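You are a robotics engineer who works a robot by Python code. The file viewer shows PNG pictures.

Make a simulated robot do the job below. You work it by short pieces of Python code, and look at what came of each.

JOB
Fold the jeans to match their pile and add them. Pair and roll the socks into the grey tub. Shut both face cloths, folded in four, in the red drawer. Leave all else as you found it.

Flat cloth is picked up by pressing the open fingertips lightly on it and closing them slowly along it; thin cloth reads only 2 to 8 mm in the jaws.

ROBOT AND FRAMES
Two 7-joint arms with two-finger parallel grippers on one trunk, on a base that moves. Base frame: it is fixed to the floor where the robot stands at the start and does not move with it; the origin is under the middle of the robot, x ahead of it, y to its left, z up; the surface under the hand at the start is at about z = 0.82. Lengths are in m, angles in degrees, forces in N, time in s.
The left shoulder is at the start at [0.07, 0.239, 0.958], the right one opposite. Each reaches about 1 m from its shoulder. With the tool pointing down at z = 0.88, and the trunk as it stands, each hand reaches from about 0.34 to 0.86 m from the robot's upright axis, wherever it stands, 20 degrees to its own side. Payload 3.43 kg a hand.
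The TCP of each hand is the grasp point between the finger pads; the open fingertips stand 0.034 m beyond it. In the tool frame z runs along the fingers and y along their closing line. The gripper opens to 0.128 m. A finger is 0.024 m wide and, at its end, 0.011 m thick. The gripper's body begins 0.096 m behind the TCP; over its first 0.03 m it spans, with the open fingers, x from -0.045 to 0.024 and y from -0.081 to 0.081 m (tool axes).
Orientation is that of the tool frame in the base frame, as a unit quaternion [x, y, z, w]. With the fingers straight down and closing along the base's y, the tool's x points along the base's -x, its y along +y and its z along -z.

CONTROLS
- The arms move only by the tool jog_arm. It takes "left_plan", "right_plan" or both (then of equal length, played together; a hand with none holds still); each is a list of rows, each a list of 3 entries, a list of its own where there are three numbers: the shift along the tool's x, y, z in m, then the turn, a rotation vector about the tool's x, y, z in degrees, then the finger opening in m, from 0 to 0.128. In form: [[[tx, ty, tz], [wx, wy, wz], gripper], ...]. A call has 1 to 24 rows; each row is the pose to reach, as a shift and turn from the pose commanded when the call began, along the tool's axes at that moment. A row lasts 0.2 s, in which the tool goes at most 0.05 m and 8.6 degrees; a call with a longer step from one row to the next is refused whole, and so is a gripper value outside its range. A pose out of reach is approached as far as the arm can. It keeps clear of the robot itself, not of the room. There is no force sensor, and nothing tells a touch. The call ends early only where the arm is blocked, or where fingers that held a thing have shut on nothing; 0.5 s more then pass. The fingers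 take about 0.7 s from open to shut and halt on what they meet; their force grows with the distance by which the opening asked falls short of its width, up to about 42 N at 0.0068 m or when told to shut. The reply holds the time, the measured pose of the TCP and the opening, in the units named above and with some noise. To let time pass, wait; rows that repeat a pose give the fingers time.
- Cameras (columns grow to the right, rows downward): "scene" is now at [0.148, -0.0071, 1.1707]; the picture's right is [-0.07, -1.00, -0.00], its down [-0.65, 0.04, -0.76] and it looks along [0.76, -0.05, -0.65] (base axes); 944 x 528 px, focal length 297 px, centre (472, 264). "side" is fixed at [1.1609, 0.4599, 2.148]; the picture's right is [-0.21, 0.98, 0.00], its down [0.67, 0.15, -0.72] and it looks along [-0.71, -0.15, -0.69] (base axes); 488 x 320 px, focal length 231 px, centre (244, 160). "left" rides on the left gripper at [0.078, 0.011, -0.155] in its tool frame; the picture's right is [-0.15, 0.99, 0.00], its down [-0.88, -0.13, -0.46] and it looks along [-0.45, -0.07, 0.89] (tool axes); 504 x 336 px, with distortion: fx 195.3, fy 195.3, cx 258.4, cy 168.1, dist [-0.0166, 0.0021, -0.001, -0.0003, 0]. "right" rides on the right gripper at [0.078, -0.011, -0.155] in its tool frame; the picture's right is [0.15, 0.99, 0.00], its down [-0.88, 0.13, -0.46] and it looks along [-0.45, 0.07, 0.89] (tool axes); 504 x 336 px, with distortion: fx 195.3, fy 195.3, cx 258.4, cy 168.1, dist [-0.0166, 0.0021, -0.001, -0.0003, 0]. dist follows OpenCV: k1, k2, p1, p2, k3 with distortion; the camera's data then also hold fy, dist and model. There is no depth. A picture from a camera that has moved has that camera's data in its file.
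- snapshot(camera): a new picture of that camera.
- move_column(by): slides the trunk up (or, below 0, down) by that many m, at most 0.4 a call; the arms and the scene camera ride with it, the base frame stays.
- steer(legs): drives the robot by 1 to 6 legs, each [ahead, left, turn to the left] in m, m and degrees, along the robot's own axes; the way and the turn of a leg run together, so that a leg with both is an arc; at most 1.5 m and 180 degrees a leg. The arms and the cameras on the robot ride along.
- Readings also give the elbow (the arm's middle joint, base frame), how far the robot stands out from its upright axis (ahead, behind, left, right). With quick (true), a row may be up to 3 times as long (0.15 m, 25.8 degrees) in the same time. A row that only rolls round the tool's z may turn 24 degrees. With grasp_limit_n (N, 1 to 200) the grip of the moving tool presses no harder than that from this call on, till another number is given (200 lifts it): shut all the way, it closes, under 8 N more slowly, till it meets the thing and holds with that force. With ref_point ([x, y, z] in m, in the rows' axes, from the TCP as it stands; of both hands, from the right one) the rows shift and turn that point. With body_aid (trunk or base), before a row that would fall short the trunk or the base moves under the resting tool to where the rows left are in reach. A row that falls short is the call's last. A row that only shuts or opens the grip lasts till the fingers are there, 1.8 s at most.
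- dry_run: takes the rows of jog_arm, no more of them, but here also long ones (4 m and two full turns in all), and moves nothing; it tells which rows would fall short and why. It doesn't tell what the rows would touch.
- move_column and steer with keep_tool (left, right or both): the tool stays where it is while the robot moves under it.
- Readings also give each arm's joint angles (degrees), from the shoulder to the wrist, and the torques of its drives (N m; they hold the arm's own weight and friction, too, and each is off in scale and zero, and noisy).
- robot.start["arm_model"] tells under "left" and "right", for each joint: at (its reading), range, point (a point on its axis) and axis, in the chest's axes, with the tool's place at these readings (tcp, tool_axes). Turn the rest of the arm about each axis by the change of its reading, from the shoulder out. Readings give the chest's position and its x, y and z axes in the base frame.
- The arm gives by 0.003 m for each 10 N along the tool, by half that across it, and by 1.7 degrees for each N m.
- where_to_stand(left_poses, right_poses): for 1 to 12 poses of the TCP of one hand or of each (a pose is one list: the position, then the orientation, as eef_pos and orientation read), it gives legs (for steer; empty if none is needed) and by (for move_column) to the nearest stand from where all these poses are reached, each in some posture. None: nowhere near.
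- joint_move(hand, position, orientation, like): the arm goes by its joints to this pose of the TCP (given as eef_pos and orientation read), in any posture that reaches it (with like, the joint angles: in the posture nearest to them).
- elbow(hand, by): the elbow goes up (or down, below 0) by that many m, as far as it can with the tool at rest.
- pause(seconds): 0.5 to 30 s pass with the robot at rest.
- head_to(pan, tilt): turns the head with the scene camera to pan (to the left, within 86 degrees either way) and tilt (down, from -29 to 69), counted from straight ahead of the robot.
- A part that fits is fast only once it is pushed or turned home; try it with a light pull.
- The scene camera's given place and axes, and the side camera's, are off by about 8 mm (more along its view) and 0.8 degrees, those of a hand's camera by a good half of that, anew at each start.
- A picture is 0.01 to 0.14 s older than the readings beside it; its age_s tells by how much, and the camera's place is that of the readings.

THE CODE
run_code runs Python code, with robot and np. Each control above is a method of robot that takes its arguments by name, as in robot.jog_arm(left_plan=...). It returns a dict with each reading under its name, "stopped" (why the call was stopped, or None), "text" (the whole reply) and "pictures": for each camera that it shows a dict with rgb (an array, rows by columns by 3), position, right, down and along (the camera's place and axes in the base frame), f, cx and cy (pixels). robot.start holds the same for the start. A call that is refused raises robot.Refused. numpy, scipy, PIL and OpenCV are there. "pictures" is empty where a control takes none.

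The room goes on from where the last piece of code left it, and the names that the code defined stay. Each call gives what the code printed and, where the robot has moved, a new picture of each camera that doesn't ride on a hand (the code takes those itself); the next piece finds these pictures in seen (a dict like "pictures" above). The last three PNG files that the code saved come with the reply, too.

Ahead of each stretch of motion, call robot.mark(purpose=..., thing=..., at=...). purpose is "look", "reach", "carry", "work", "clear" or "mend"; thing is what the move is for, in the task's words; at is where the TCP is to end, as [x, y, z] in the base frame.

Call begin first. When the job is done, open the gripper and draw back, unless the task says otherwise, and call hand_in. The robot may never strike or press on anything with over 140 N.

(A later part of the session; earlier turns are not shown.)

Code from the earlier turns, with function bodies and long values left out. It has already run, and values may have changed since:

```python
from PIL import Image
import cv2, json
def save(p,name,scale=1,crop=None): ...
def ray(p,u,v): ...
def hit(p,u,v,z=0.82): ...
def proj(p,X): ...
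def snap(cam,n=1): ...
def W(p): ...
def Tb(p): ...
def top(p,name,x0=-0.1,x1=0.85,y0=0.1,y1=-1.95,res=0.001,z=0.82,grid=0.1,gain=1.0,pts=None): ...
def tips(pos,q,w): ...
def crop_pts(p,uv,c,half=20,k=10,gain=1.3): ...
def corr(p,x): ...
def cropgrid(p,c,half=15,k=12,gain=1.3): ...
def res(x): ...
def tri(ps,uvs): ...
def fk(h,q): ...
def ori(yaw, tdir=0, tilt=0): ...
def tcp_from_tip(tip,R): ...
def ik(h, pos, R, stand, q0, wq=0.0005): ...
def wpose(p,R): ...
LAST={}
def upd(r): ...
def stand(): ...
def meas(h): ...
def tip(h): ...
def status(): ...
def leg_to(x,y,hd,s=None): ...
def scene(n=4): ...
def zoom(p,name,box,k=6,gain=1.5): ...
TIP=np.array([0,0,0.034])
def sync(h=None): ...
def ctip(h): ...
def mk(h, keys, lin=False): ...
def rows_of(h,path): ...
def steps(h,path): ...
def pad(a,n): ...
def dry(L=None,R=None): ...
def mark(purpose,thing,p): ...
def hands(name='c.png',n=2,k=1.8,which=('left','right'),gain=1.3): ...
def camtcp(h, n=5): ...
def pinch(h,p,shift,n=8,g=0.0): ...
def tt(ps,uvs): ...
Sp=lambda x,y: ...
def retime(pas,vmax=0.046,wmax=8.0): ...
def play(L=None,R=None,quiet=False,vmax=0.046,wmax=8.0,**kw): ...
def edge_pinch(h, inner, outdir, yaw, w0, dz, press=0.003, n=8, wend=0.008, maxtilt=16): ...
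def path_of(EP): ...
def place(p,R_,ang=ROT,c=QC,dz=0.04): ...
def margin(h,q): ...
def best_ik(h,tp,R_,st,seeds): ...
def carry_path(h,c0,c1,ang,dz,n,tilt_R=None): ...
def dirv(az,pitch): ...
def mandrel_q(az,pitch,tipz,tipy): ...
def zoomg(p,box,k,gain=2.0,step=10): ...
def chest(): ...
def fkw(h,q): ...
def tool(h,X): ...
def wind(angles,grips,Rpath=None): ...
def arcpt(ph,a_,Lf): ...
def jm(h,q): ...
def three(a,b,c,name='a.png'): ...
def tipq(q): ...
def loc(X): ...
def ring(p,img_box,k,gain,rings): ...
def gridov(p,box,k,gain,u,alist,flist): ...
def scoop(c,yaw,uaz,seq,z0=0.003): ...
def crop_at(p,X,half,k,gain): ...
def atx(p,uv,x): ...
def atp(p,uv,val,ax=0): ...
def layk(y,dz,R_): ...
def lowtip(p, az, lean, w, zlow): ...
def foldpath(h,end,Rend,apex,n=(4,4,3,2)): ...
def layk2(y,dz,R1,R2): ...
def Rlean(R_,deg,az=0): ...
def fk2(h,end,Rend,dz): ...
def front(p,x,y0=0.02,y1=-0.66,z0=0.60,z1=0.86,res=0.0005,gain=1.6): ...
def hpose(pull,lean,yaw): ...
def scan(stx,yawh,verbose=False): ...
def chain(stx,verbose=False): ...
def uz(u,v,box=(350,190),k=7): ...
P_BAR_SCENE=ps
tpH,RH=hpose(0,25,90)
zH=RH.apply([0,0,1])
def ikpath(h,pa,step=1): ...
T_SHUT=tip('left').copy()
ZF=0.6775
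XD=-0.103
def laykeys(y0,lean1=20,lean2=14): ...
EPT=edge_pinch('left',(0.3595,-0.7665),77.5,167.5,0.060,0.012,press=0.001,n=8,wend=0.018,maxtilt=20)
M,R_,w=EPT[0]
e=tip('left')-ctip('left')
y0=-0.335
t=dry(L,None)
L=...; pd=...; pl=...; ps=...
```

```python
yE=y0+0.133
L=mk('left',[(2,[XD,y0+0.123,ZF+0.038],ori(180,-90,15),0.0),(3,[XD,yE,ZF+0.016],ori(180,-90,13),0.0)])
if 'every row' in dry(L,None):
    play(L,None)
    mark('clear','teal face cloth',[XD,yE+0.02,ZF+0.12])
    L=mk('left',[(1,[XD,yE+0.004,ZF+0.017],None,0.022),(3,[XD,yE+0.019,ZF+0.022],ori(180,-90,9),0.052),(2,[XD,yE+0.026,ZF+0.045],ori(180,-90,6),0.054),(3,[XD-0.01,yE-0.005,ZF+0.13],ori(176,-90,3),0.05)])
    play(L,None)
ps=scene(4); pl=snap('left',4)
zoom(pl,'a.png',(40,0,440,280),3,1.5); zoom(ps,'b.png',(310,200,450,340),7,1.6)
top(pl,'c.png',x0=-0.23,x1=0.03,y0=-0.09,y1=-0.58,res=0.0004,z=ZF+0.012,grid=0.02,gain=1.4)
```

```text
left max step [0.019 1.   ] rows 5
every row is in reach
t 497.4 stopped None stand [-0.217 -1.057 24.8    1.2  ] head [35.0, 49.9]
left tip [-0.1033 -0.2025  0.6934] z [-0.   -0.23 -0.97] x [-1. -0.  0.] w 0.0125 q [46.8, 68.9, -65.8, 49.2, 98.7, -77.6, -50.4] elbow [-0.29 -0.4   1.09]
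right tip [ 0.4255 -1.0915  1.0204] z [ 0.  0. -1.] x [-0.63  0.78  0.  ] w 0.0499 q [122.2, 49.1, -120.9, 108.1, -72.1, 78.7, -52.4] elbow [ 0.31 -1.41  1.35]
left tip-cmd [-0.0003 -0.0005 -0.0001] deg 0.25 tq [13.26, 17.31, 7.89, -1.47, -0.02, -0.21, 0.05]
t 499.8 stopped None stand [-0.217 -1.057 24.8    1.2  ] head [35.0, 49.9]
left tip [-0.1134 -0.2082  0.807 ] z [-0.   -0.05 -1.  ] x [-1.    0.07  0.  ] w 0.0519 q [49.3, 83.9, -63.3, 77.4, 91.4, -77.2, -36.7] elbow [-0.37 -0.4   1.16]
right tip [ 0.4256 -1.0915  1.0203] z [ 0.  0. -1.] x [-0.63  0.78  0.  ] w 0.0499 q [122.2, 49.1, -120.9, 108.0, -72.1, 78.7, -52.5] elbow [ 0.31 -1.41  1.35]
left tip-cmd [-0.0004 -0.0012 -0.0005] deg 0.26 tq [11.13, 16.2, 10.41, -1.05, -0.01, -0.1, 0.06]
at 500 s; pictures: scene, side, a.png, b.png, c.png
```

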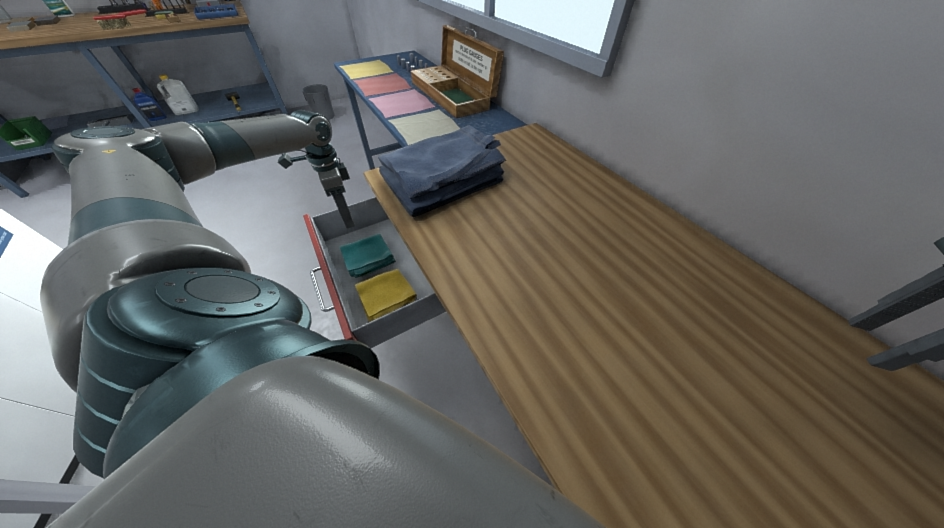

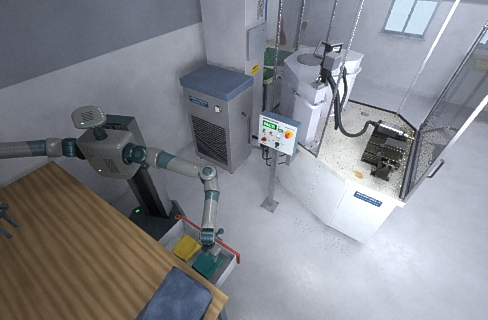

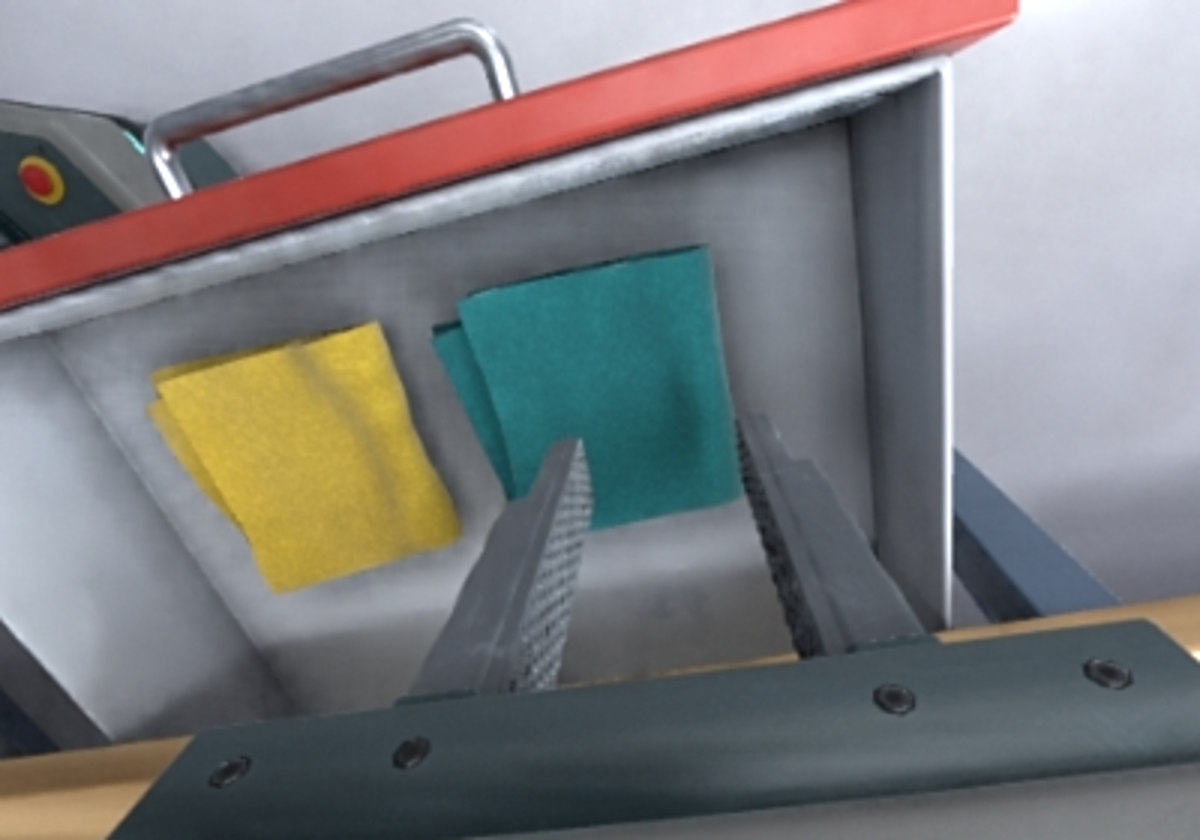

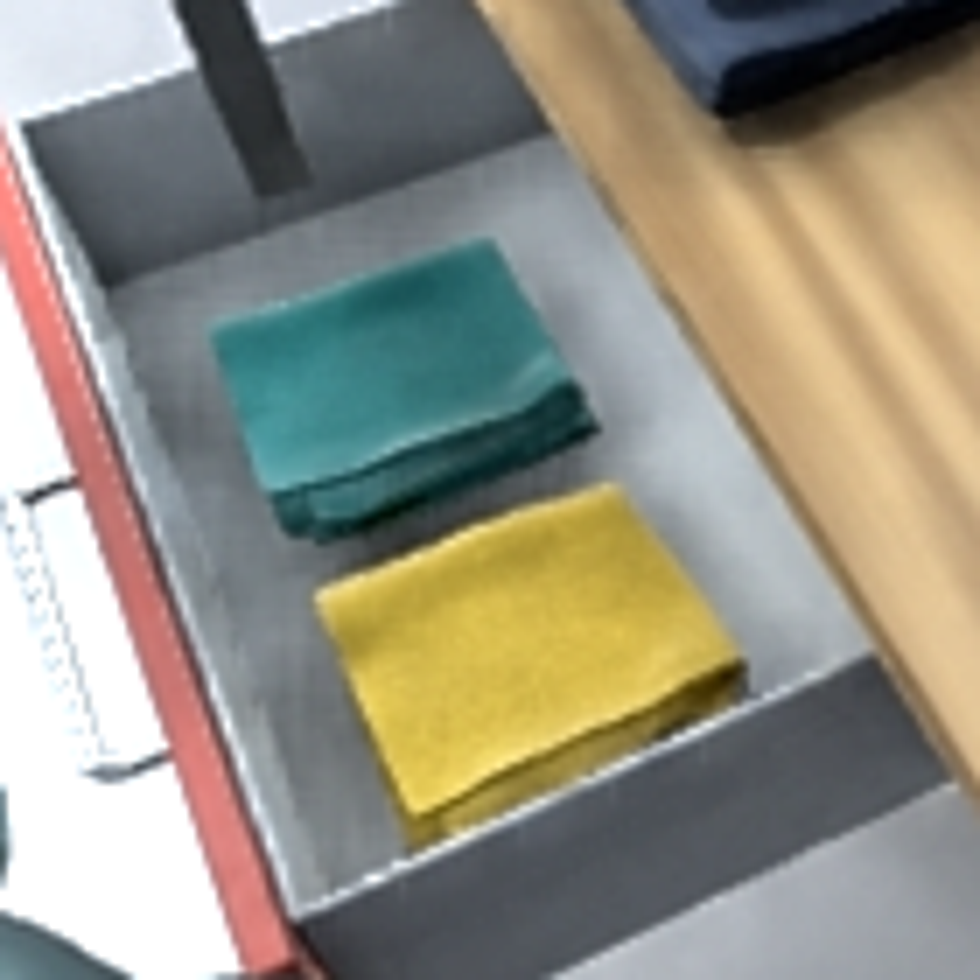

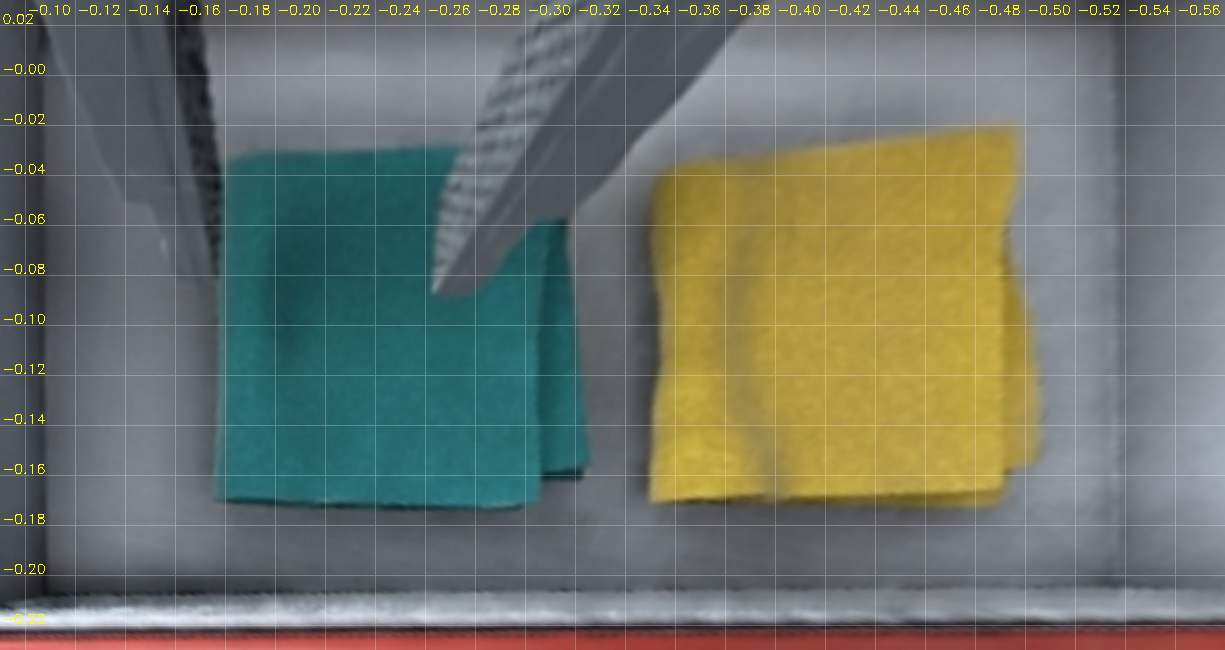

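```python
P_IN_s,P_IN_l=ps,pl
TO=np.array([-0.2602,-0.328,0.6958])
L=mk('left',[(4,[-0.17,-0.25,0.845],ori(148,0,8),0.044),(5,[-0.285,-0.31,0.835],ori(110,0,20),0.036),(3,TO-0.10*zH,RH,0.034),(3,TO-0.045*zH,RH,0.034)])
t=dry(L,None)
for p,R_,g in L: print((p+R_.apply(TIP)).round(3))
if 'every row' in t:
    mark('reach','red drawer handle',TO)
    play(L,None)
    pl=snap('left',2)
    im=zoom(pl,None,(0,0,504,336),3,1.3).copy()
    for p in [(-0.0175,-0.25,0.709),(-0.0175,-0.407,0.709),(-0.0175,-0.328,0.709),(0.021,-0.25,0.709),(0.021,-0.407,0.709)]:
        uv=proj(pl,W(np.array([p])+[-0.2485,0,0]))[0][0]; cv2.circle(im,tuple(int(x) for x in (uv+0.5)*3),5,(0,255,0),1)
    Image.fromarray(im).save('a.png')
```

```text
left max step [0.032 7.957] rows 15
every row is in reach
[-0.124 -0.217  0.821]
[-0.138 -0.228  0.833]
[-0.153 -0.239  0.842]
[-0.17  -0.25   0.845]
[-0.192 -0.262  0.845]
[-0.219 -0.276  0.843]
[-0.247 -0.289  0.841]
[-0.27  -0.301  0.838]
[-0.285 -0.31   0.835]
[-0.293 -0.318  0.824]
[-0.3   -0.325  0.805]
[-0.302 -0.328  0.786]
[-0.3   -0.328  0.77 ]
[-0.292 -0.328  0.753]
[-0.279 -0.328  0.737]
t 503.3 stopped None stand [-0.217 -1.057 24.8    1.199] head [35.0, 49.9]
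left tip [-0.2794 -0.3288  0.7357] z [ 0.42 -0.   -0.91] x [-0.  1. -0.] w 0.0347 q [76.9, 114.2, -121.8, 100.4, 119.6, -30.1, -154.9] elbow [-0.56 -0.51  1.22]
right tip [ 0.4255 -1.0912  1.0203] z [ 0.  0. -1.] x [-0.63  0.78  0.  ] w 0.0499 q [122.2, 49.0, -120.9, 107.8, -72.0, 78.8, -52.7] elbow [ 0.31 -1.41  1.35]
left tip-cmd [-0.0002 -0.0008 -0.0009] deg 0.24 tq [-3.29, 5.88, 8.96, -0.73, 0.04, 0.35, 0.13]
at 503 s; pictures: scene, side, a.png
```

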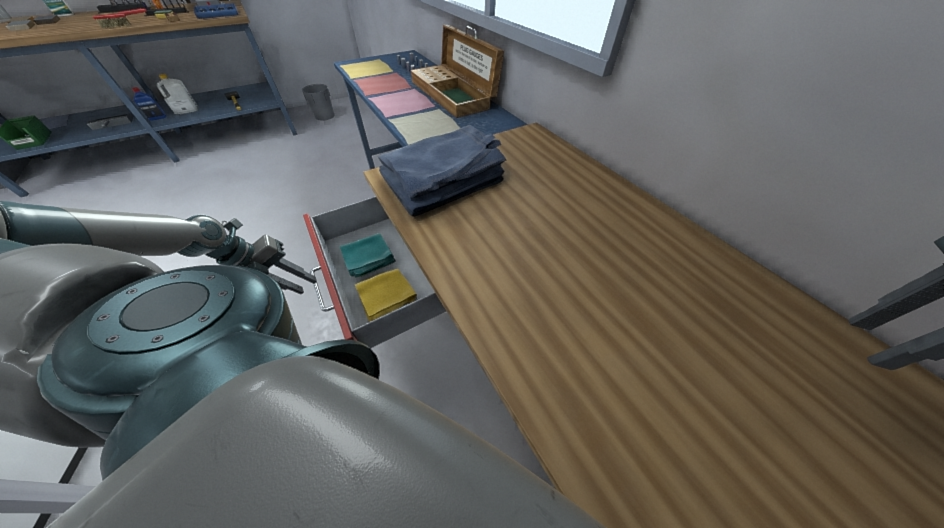

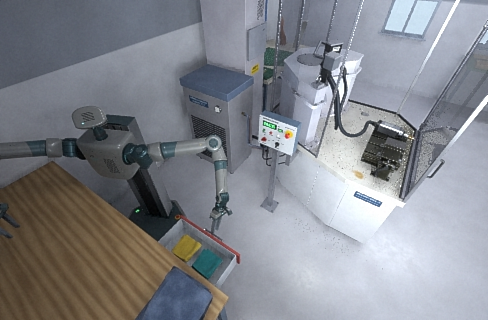

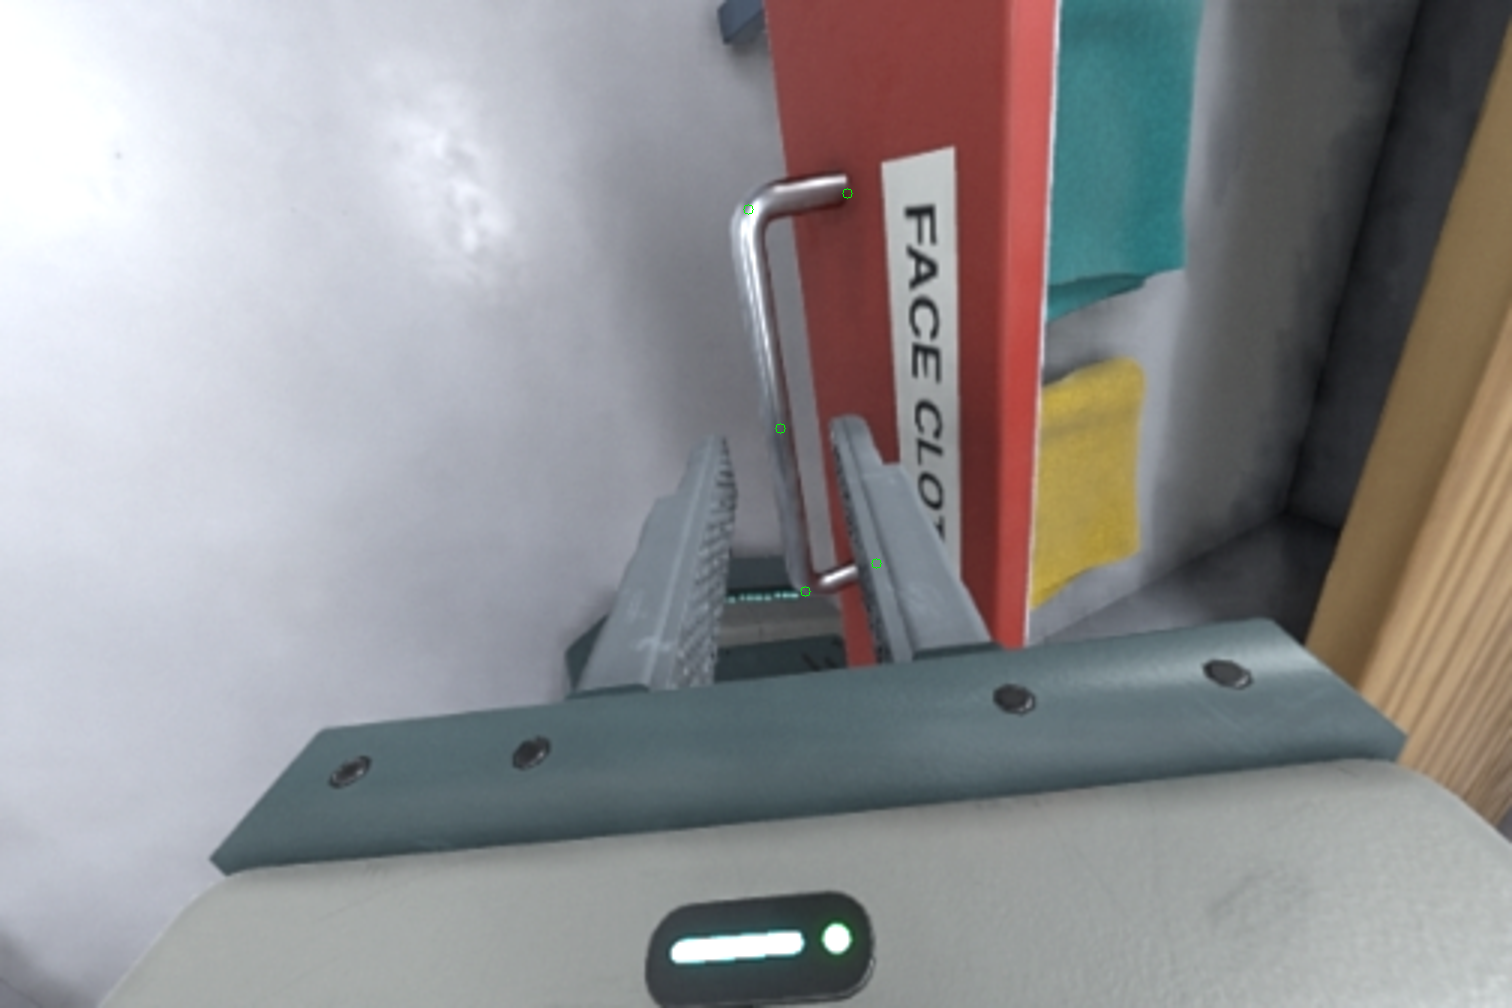

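```python
play(mk('left',[(3,TO,None,None)]),None,quiet=True)
r=play(mk('left',[(1,None,None,0.0)]),None,grasp_limit_n=30)
if 0.008<LAST['left_grip_width']<0.016:
    end=np.array([T_SHUT[0]+0.0035,-0.328,0.6958])
    mark('work','red drawer',end)
    L=mk('left',[(2,TO+[0.018,0,0],None,None),(8,TO+[0.19,0,0],None,None),(3,end-[0.018,0,0],None,None),(3,end,None,None)])
    if 'every row' in dry(L,None): play(L,None)
print(tip('left')-T_SHUT)
ps=scene(3); zoom(ps,'a.png',(350,190,490,350),7)
```

```text
t 505.7 stopped None stand [-0.217 -1.057 24.8    1.199] head [35.0, 49.9]
left tip [-0.2609 -0.329   0.6954] z [ 0.42 -0.   -0.91] x [-0.  1. -0.] w 0.0117 q [81.0, 109.0, -130.4, 97.5, 121.9, -24.6, -156.2] elbow [-0.54 -0.48  1.2 ]
right tip [ 0.4255 -1.0915  1.0203] z [ 0.  0. -1.] x [-0.63  0.78  0.  ] w 0.0499 q [122.2, 49.0, -120.9, 107.8, -72.0, 78.8, -52.6] elbow [ 0.31 -1.41  1.35]
left tip-cmd [-0.0007 -0.001  -0.0004] deg 0.36 tq [-1.45, 4.6, 7.64, -1.6, -0.08, 0.03, -0.3]
left max step [0.025 0.   ] rows 16
every row is in reach
t 509.2 stopped None stand [-0.217 -1.057 24.8    1.199] head [35.0, 49.9]
left tip [-0.0117 -0.3286  0.6951] z [ 0.42 -0.   -0.91] x [-0.  1. -0.] w 0.0117 q [71.4, 83.9, -112.4, 97.0, 89.7, -25.5, -104.7] elbow [-0.37 -0.4   1.16]
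right tip [ 0.4254 -1.0914  1.0205] z [ 0.  0. -1.] x [-0.63  0.78 -0.  ] w 0.0499 q [122.3, 49.1, -120.8, 108.0, -72.0, 78.8, -52.5] elbow [ 0.31 -1.41  1.35]
left tip-cmd [-0.0035 -0.0006 -0.0007] deg 0.55 tq [11.61, 4.42, 12.01, -0.28, -0.15, 1.59, -0.21]
[ 0.      0.0001 -0.0003]
at 509 s; pictures: scene, side, a.png
```

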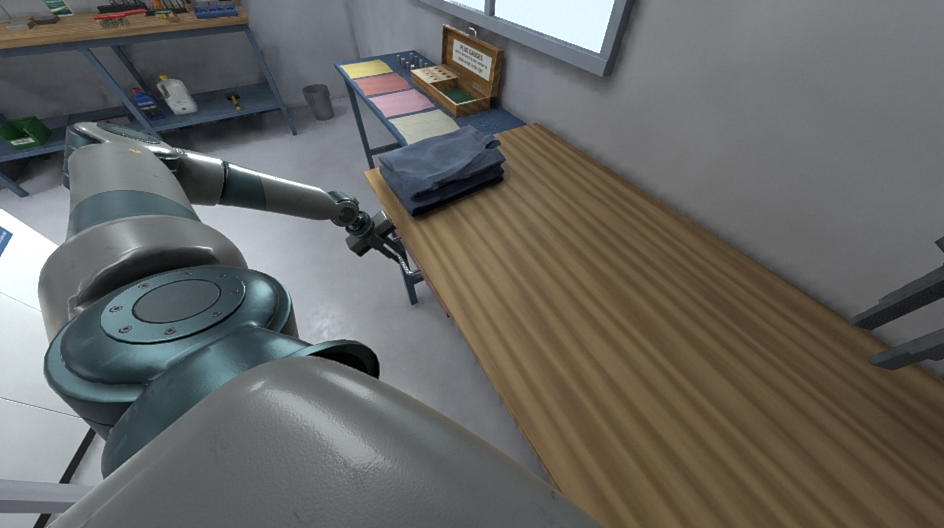

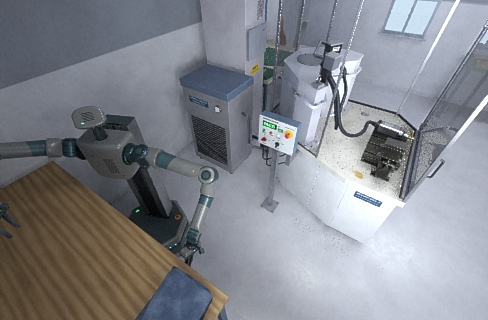

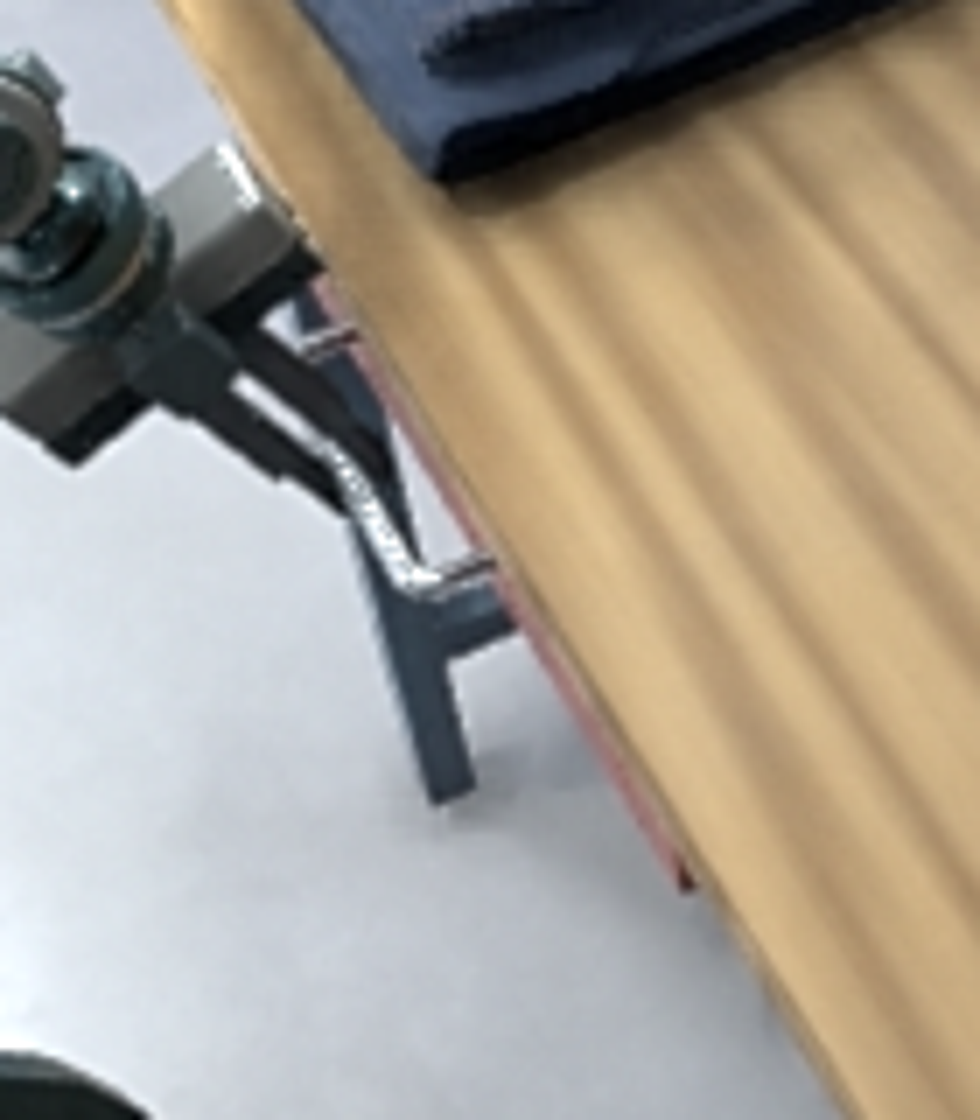

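```python
endp=np.array([-0.16,-0.36,0.92])
mark('clear','red drawer handle',endp)
play(mk('left',[(1,[-0.0117,-0.328,0.6958],None,0.032)]),None,quiet=True,grasp_limit_n=200)
L=mk('left',[(4,tpH-0.09*zH-[0.001,0,0],None,0.034),(6,endp,ori(100,0,12),0.128)])
R=mk('right',[(4,None,None,None),(6,None,None,0.128)])
if 'every row' in dry(L,None): play(L,R)
ps=scene(4); pl=snap('left',3)
zoom(ps,'a.png',(330,100,550,350),5); zoom(pl,'b.png',(0,0,504,336),3,1.3)
for uv in [(417,583),(682,890)]: pass
a=P_BAR_SCENE['rgb'][255:325,395:455].astype(np.float32).mean(2); b_=ps['rgb'][255:325,395:455].astype(np.float32).mean(2)
print(cv2.phaseCorrelate(a,b_), np.abs(a/a.mean()-b_/b_.mean()).mean())
```

```text
left max step [0.035 2.731] rows 10
every row is in reach
t 513.3 stopped None stand [-0.217 -1.057 24.8    1.199] head [35.0, 49.9]
left tip [-0.1604 -0.3609  0.9196] z [ 0.21  0.   -0.98] x [-0.17  0.98 -0.04] w 0.1279 q [85.2, 110.1, -89.3, 119.6, 92.7, -74.0, -95.8] elbow [-0.53 -0.48  1.21]
right tip [ 0.4256 -1.0927  1.0202] z [ 0.  0. -1.] x [-0.63  0.78 -0.  ] w 0.1279 q [122.1, 49.3, -120.7, 108.0, -72.1, 78.9, -52.6] elbow [ 0.31 -1.41  1.34]
left tip-cmd [-0.0004 -0.0009 -0.0004] deg 0.25 tq [0.92, 2.73, 10.83, -0.61, 0.01, 0.27, 0.08]
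right tip-cmd [-0.0007 -0.0005 -0.0001] deg 0.11 tq [18.98, -7.98, 8.66, -2.3, -0.21, 0.05, -0.08]
((0.992016261319332, -0.03948538368339882), 0.9231082090625057) 0.05737692
at 513 s; pictures: scene, side, a.png, b.png
```

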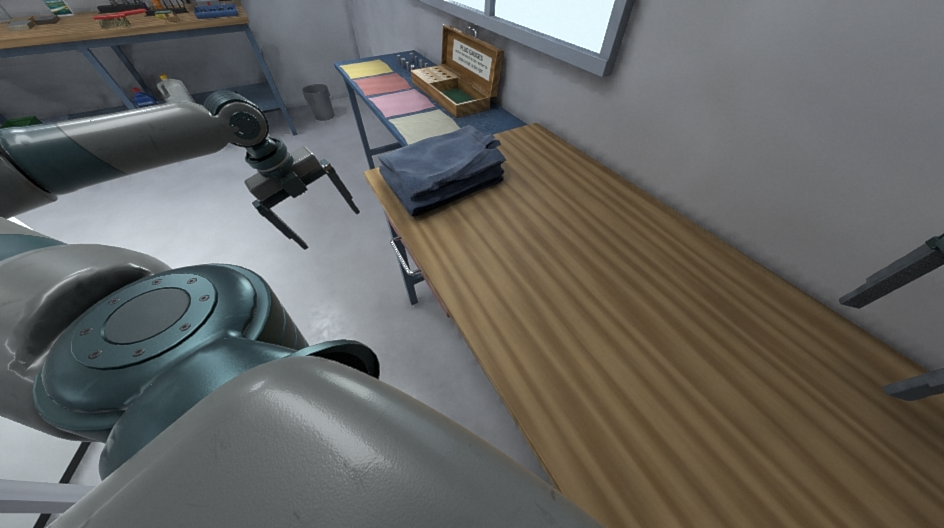

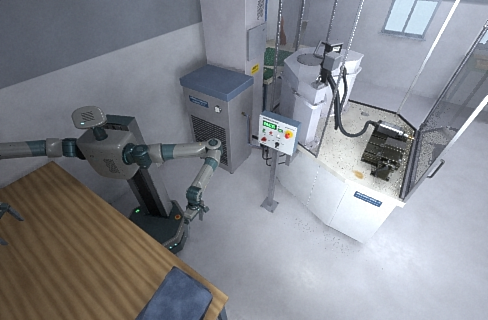

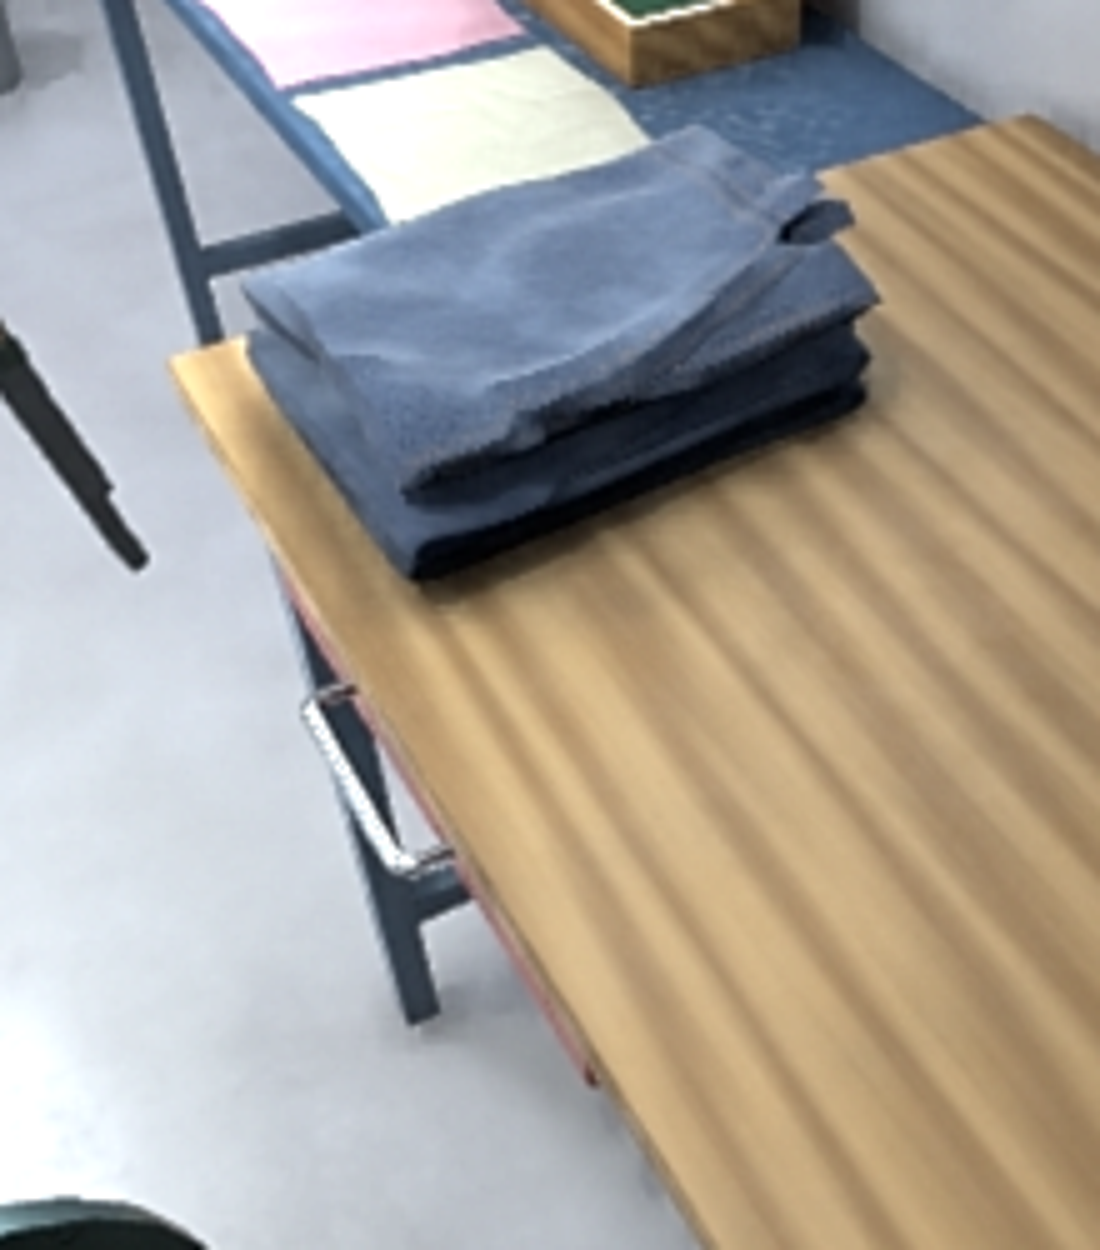

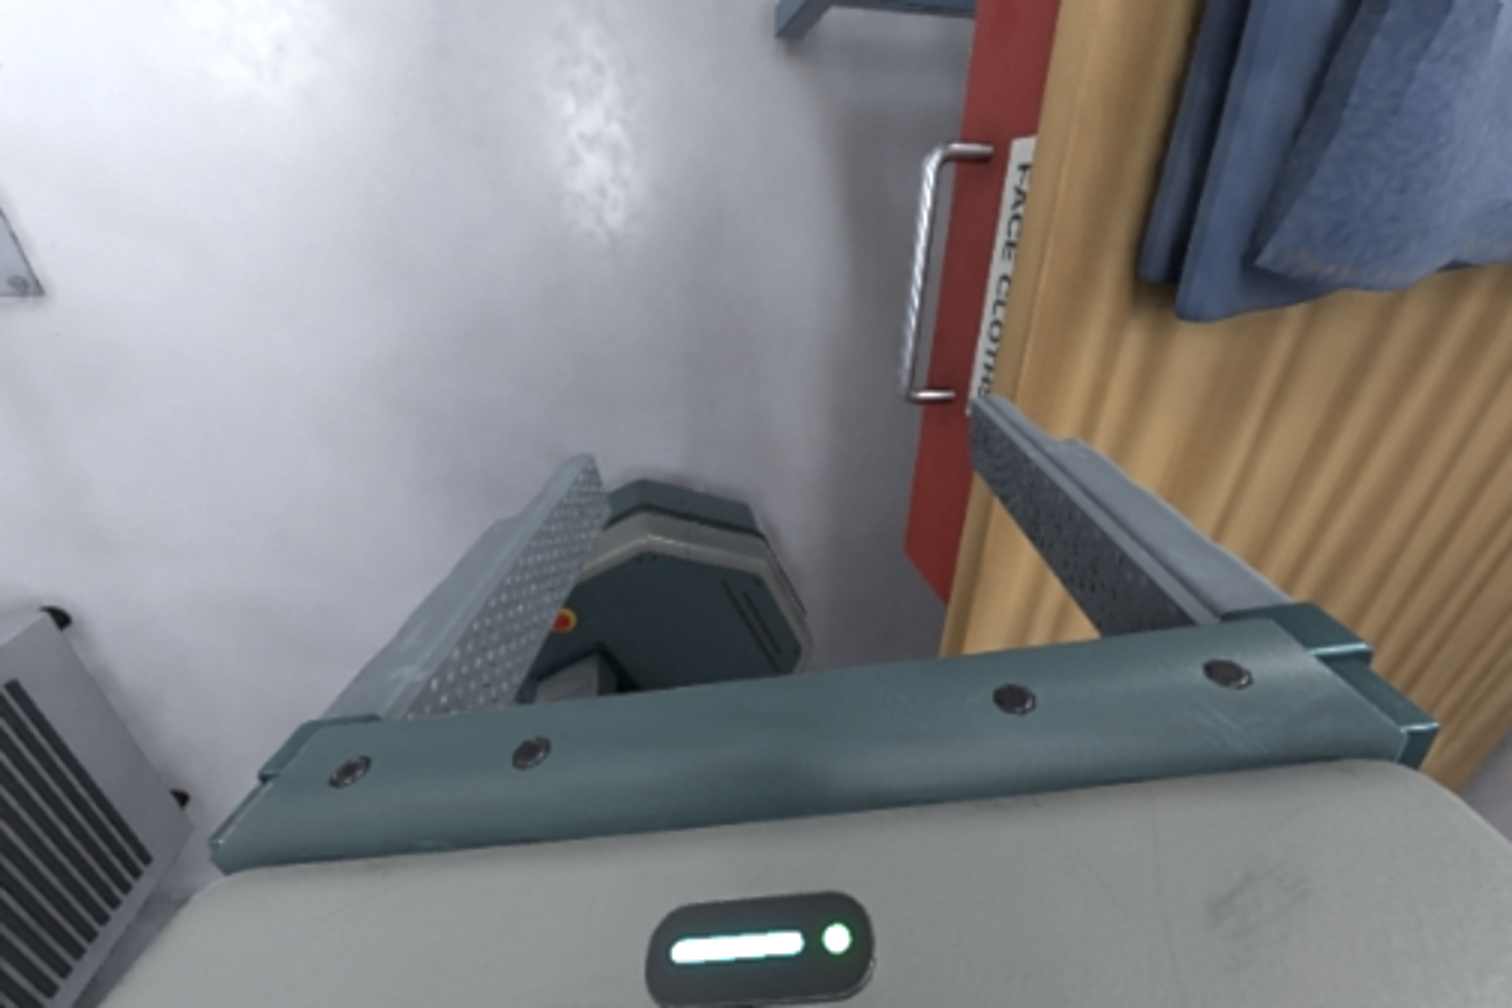

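```python
for nm,p_ in (('before',P_BAR_SCENE),('after',ps)):
    print(nm,proj(p_,W(np.array([[-0.0153,-0.4055,0.709],[0.0222,-0.5709,0.667]])))[0])
pr=snap('right',3); zoom(pr,'a.png',(0,0,504,336),3,1.4)
Image.fromarray(np.hstack([zoom(P_BAR_SCENE,None,(380,225,460,330),8),zoom(ps,None,(380,225,460,330),8)])).save('b.png')
```

```text
before [[409.0719 272.8048]
 [446.9346 316.646 ]]
after [[409.6676 272.6765]
 [447.5173 316.552 ]]
at 513 s; pictures: a.png, b.png
```

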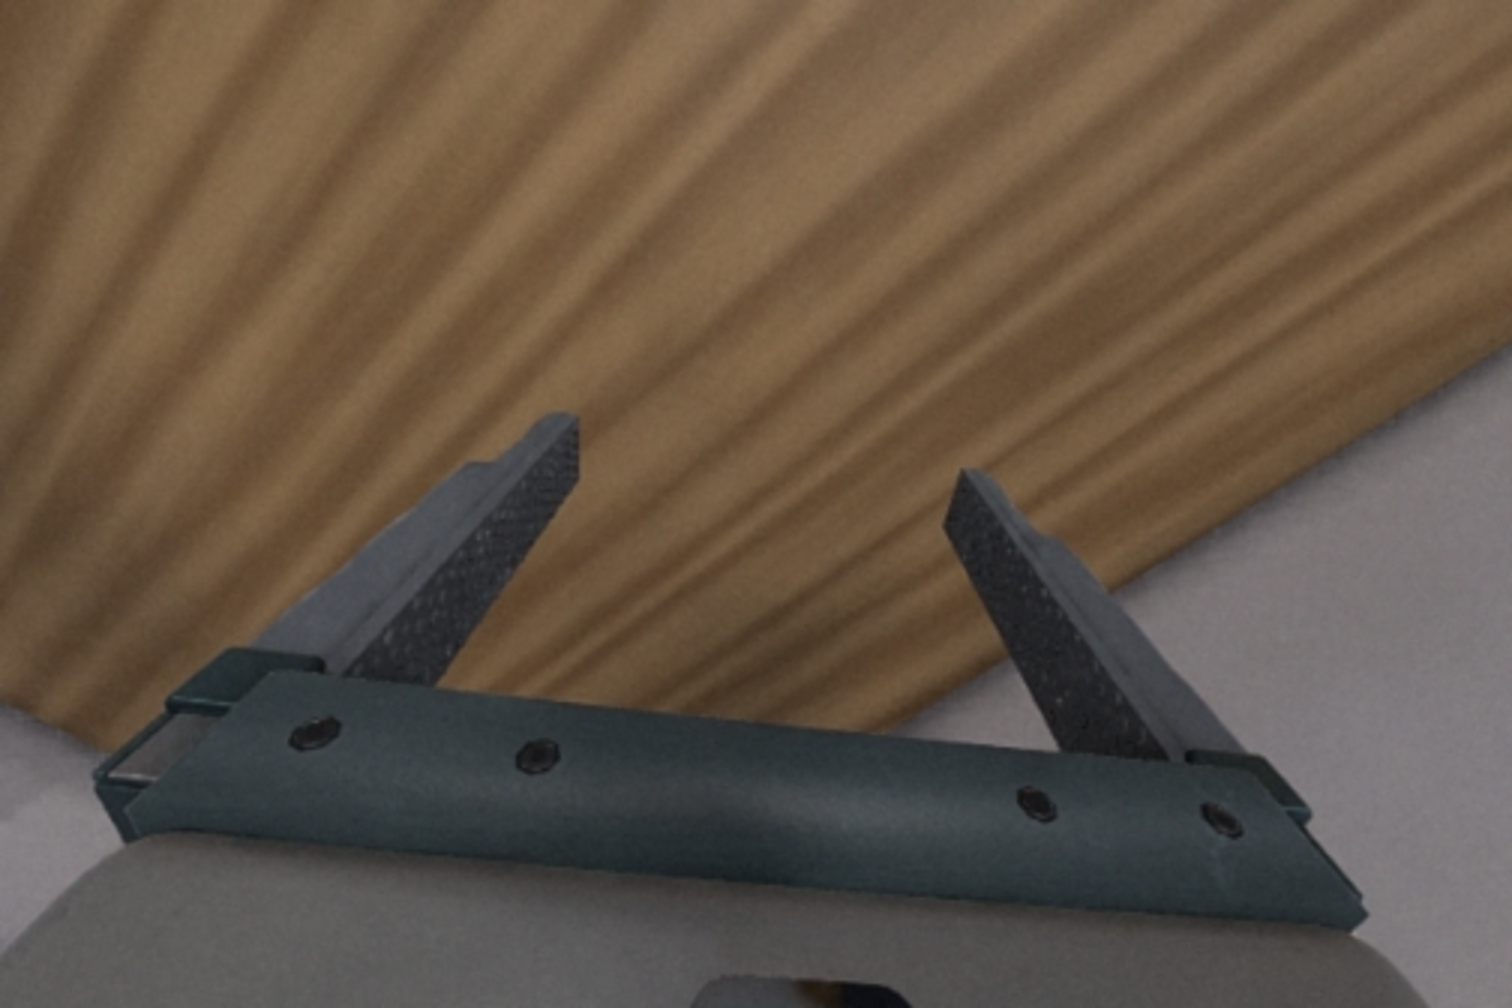

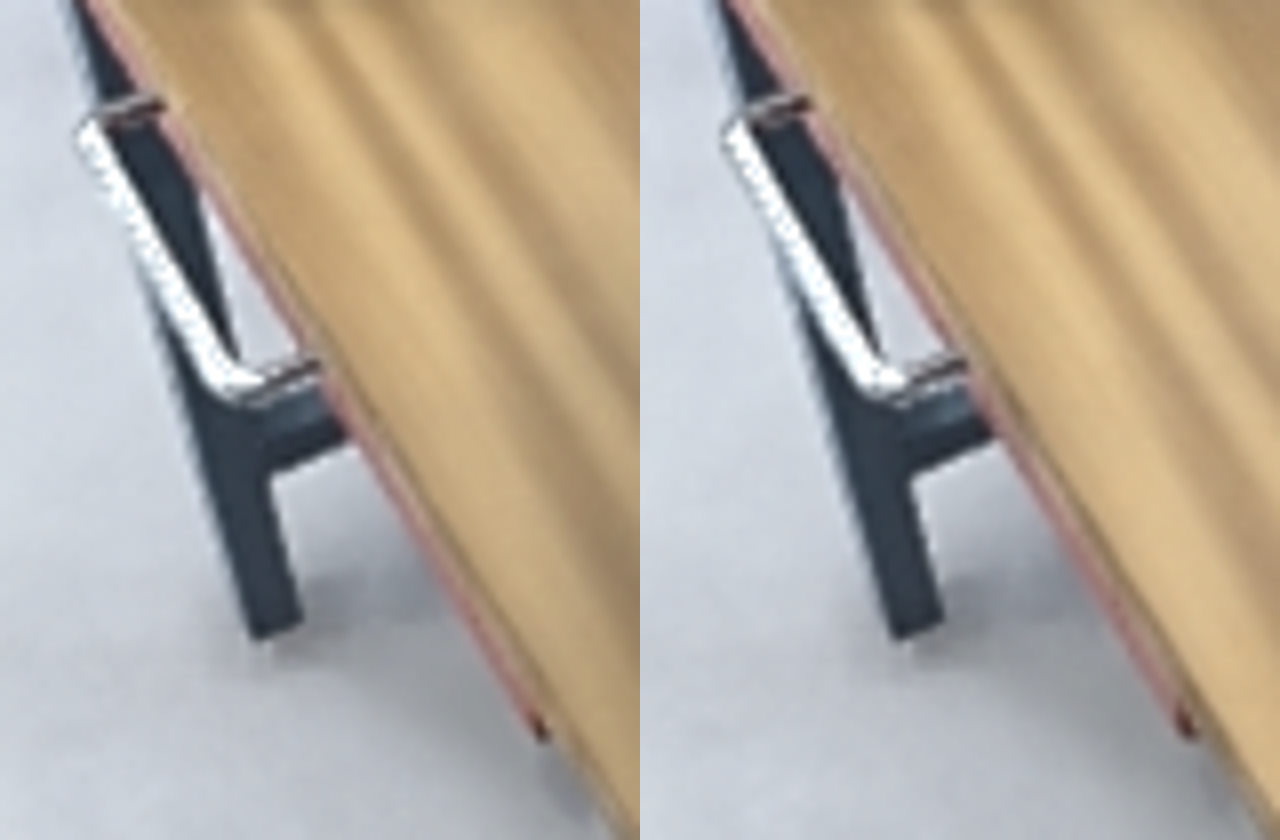

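```python
mark('look','socks in the grey tub',ctip('left'))
upd(robot.head_to(pan=-62,tilt=38))
ps=scene(4)
im,bx=crop_at(ps,(0.6,-1.65,0.85),70,8,1.8); Image.fromarray(im).save('a.png')
```

```text
at 515 s; pictures: scene, side, a.png
```

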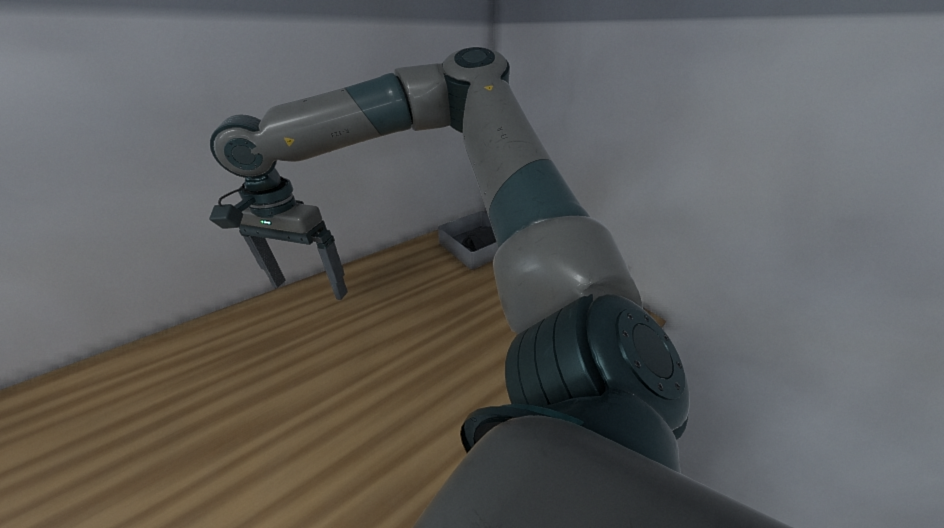

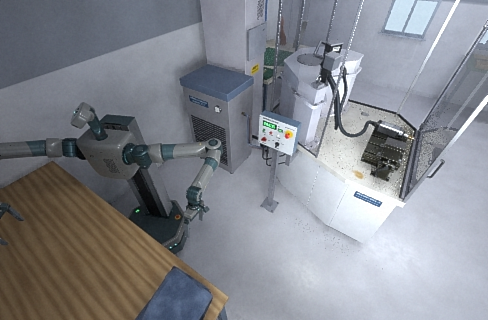

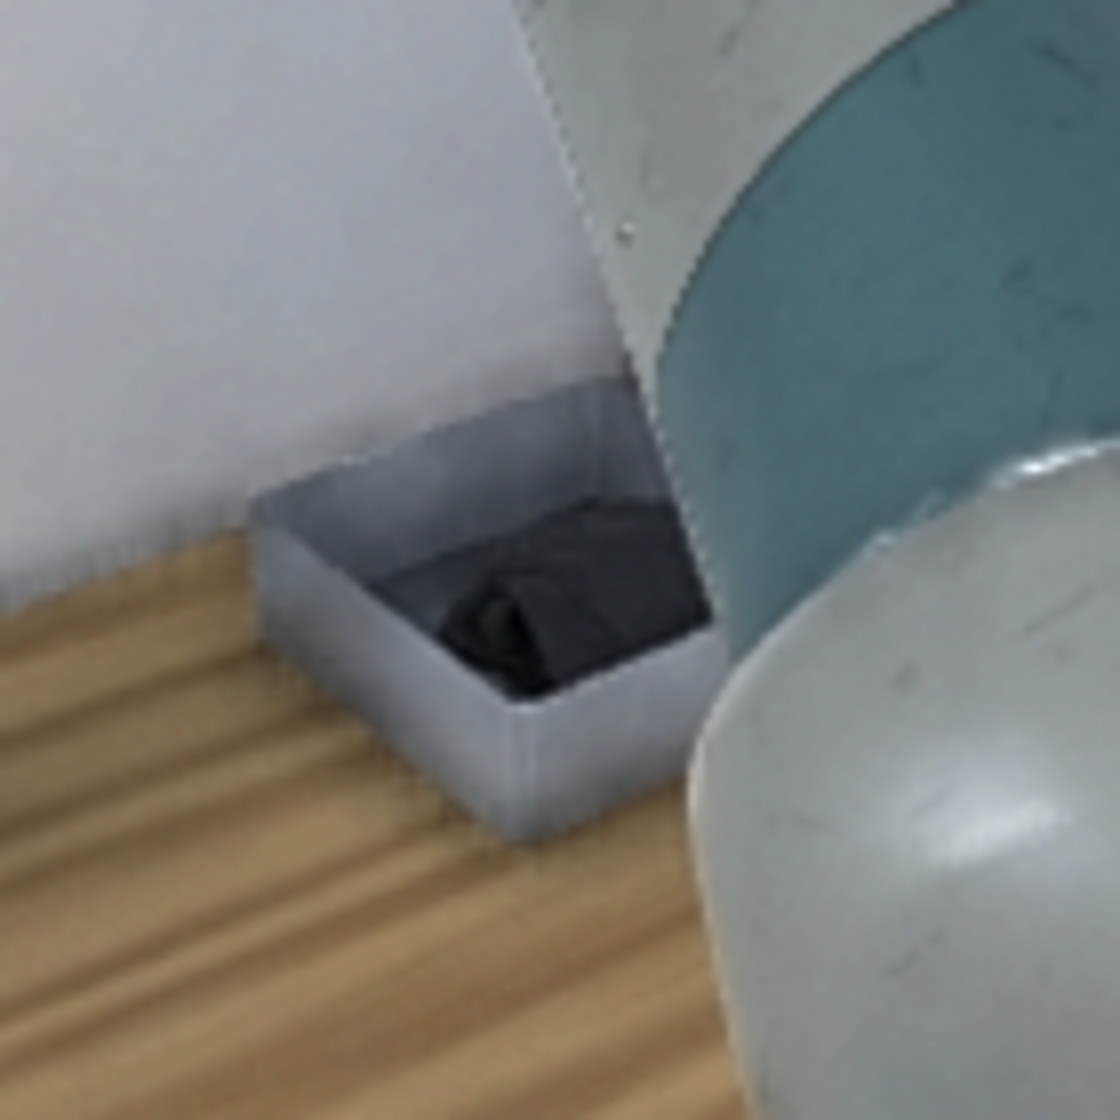

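Request:
hand_in()

```text
Handed in.
```

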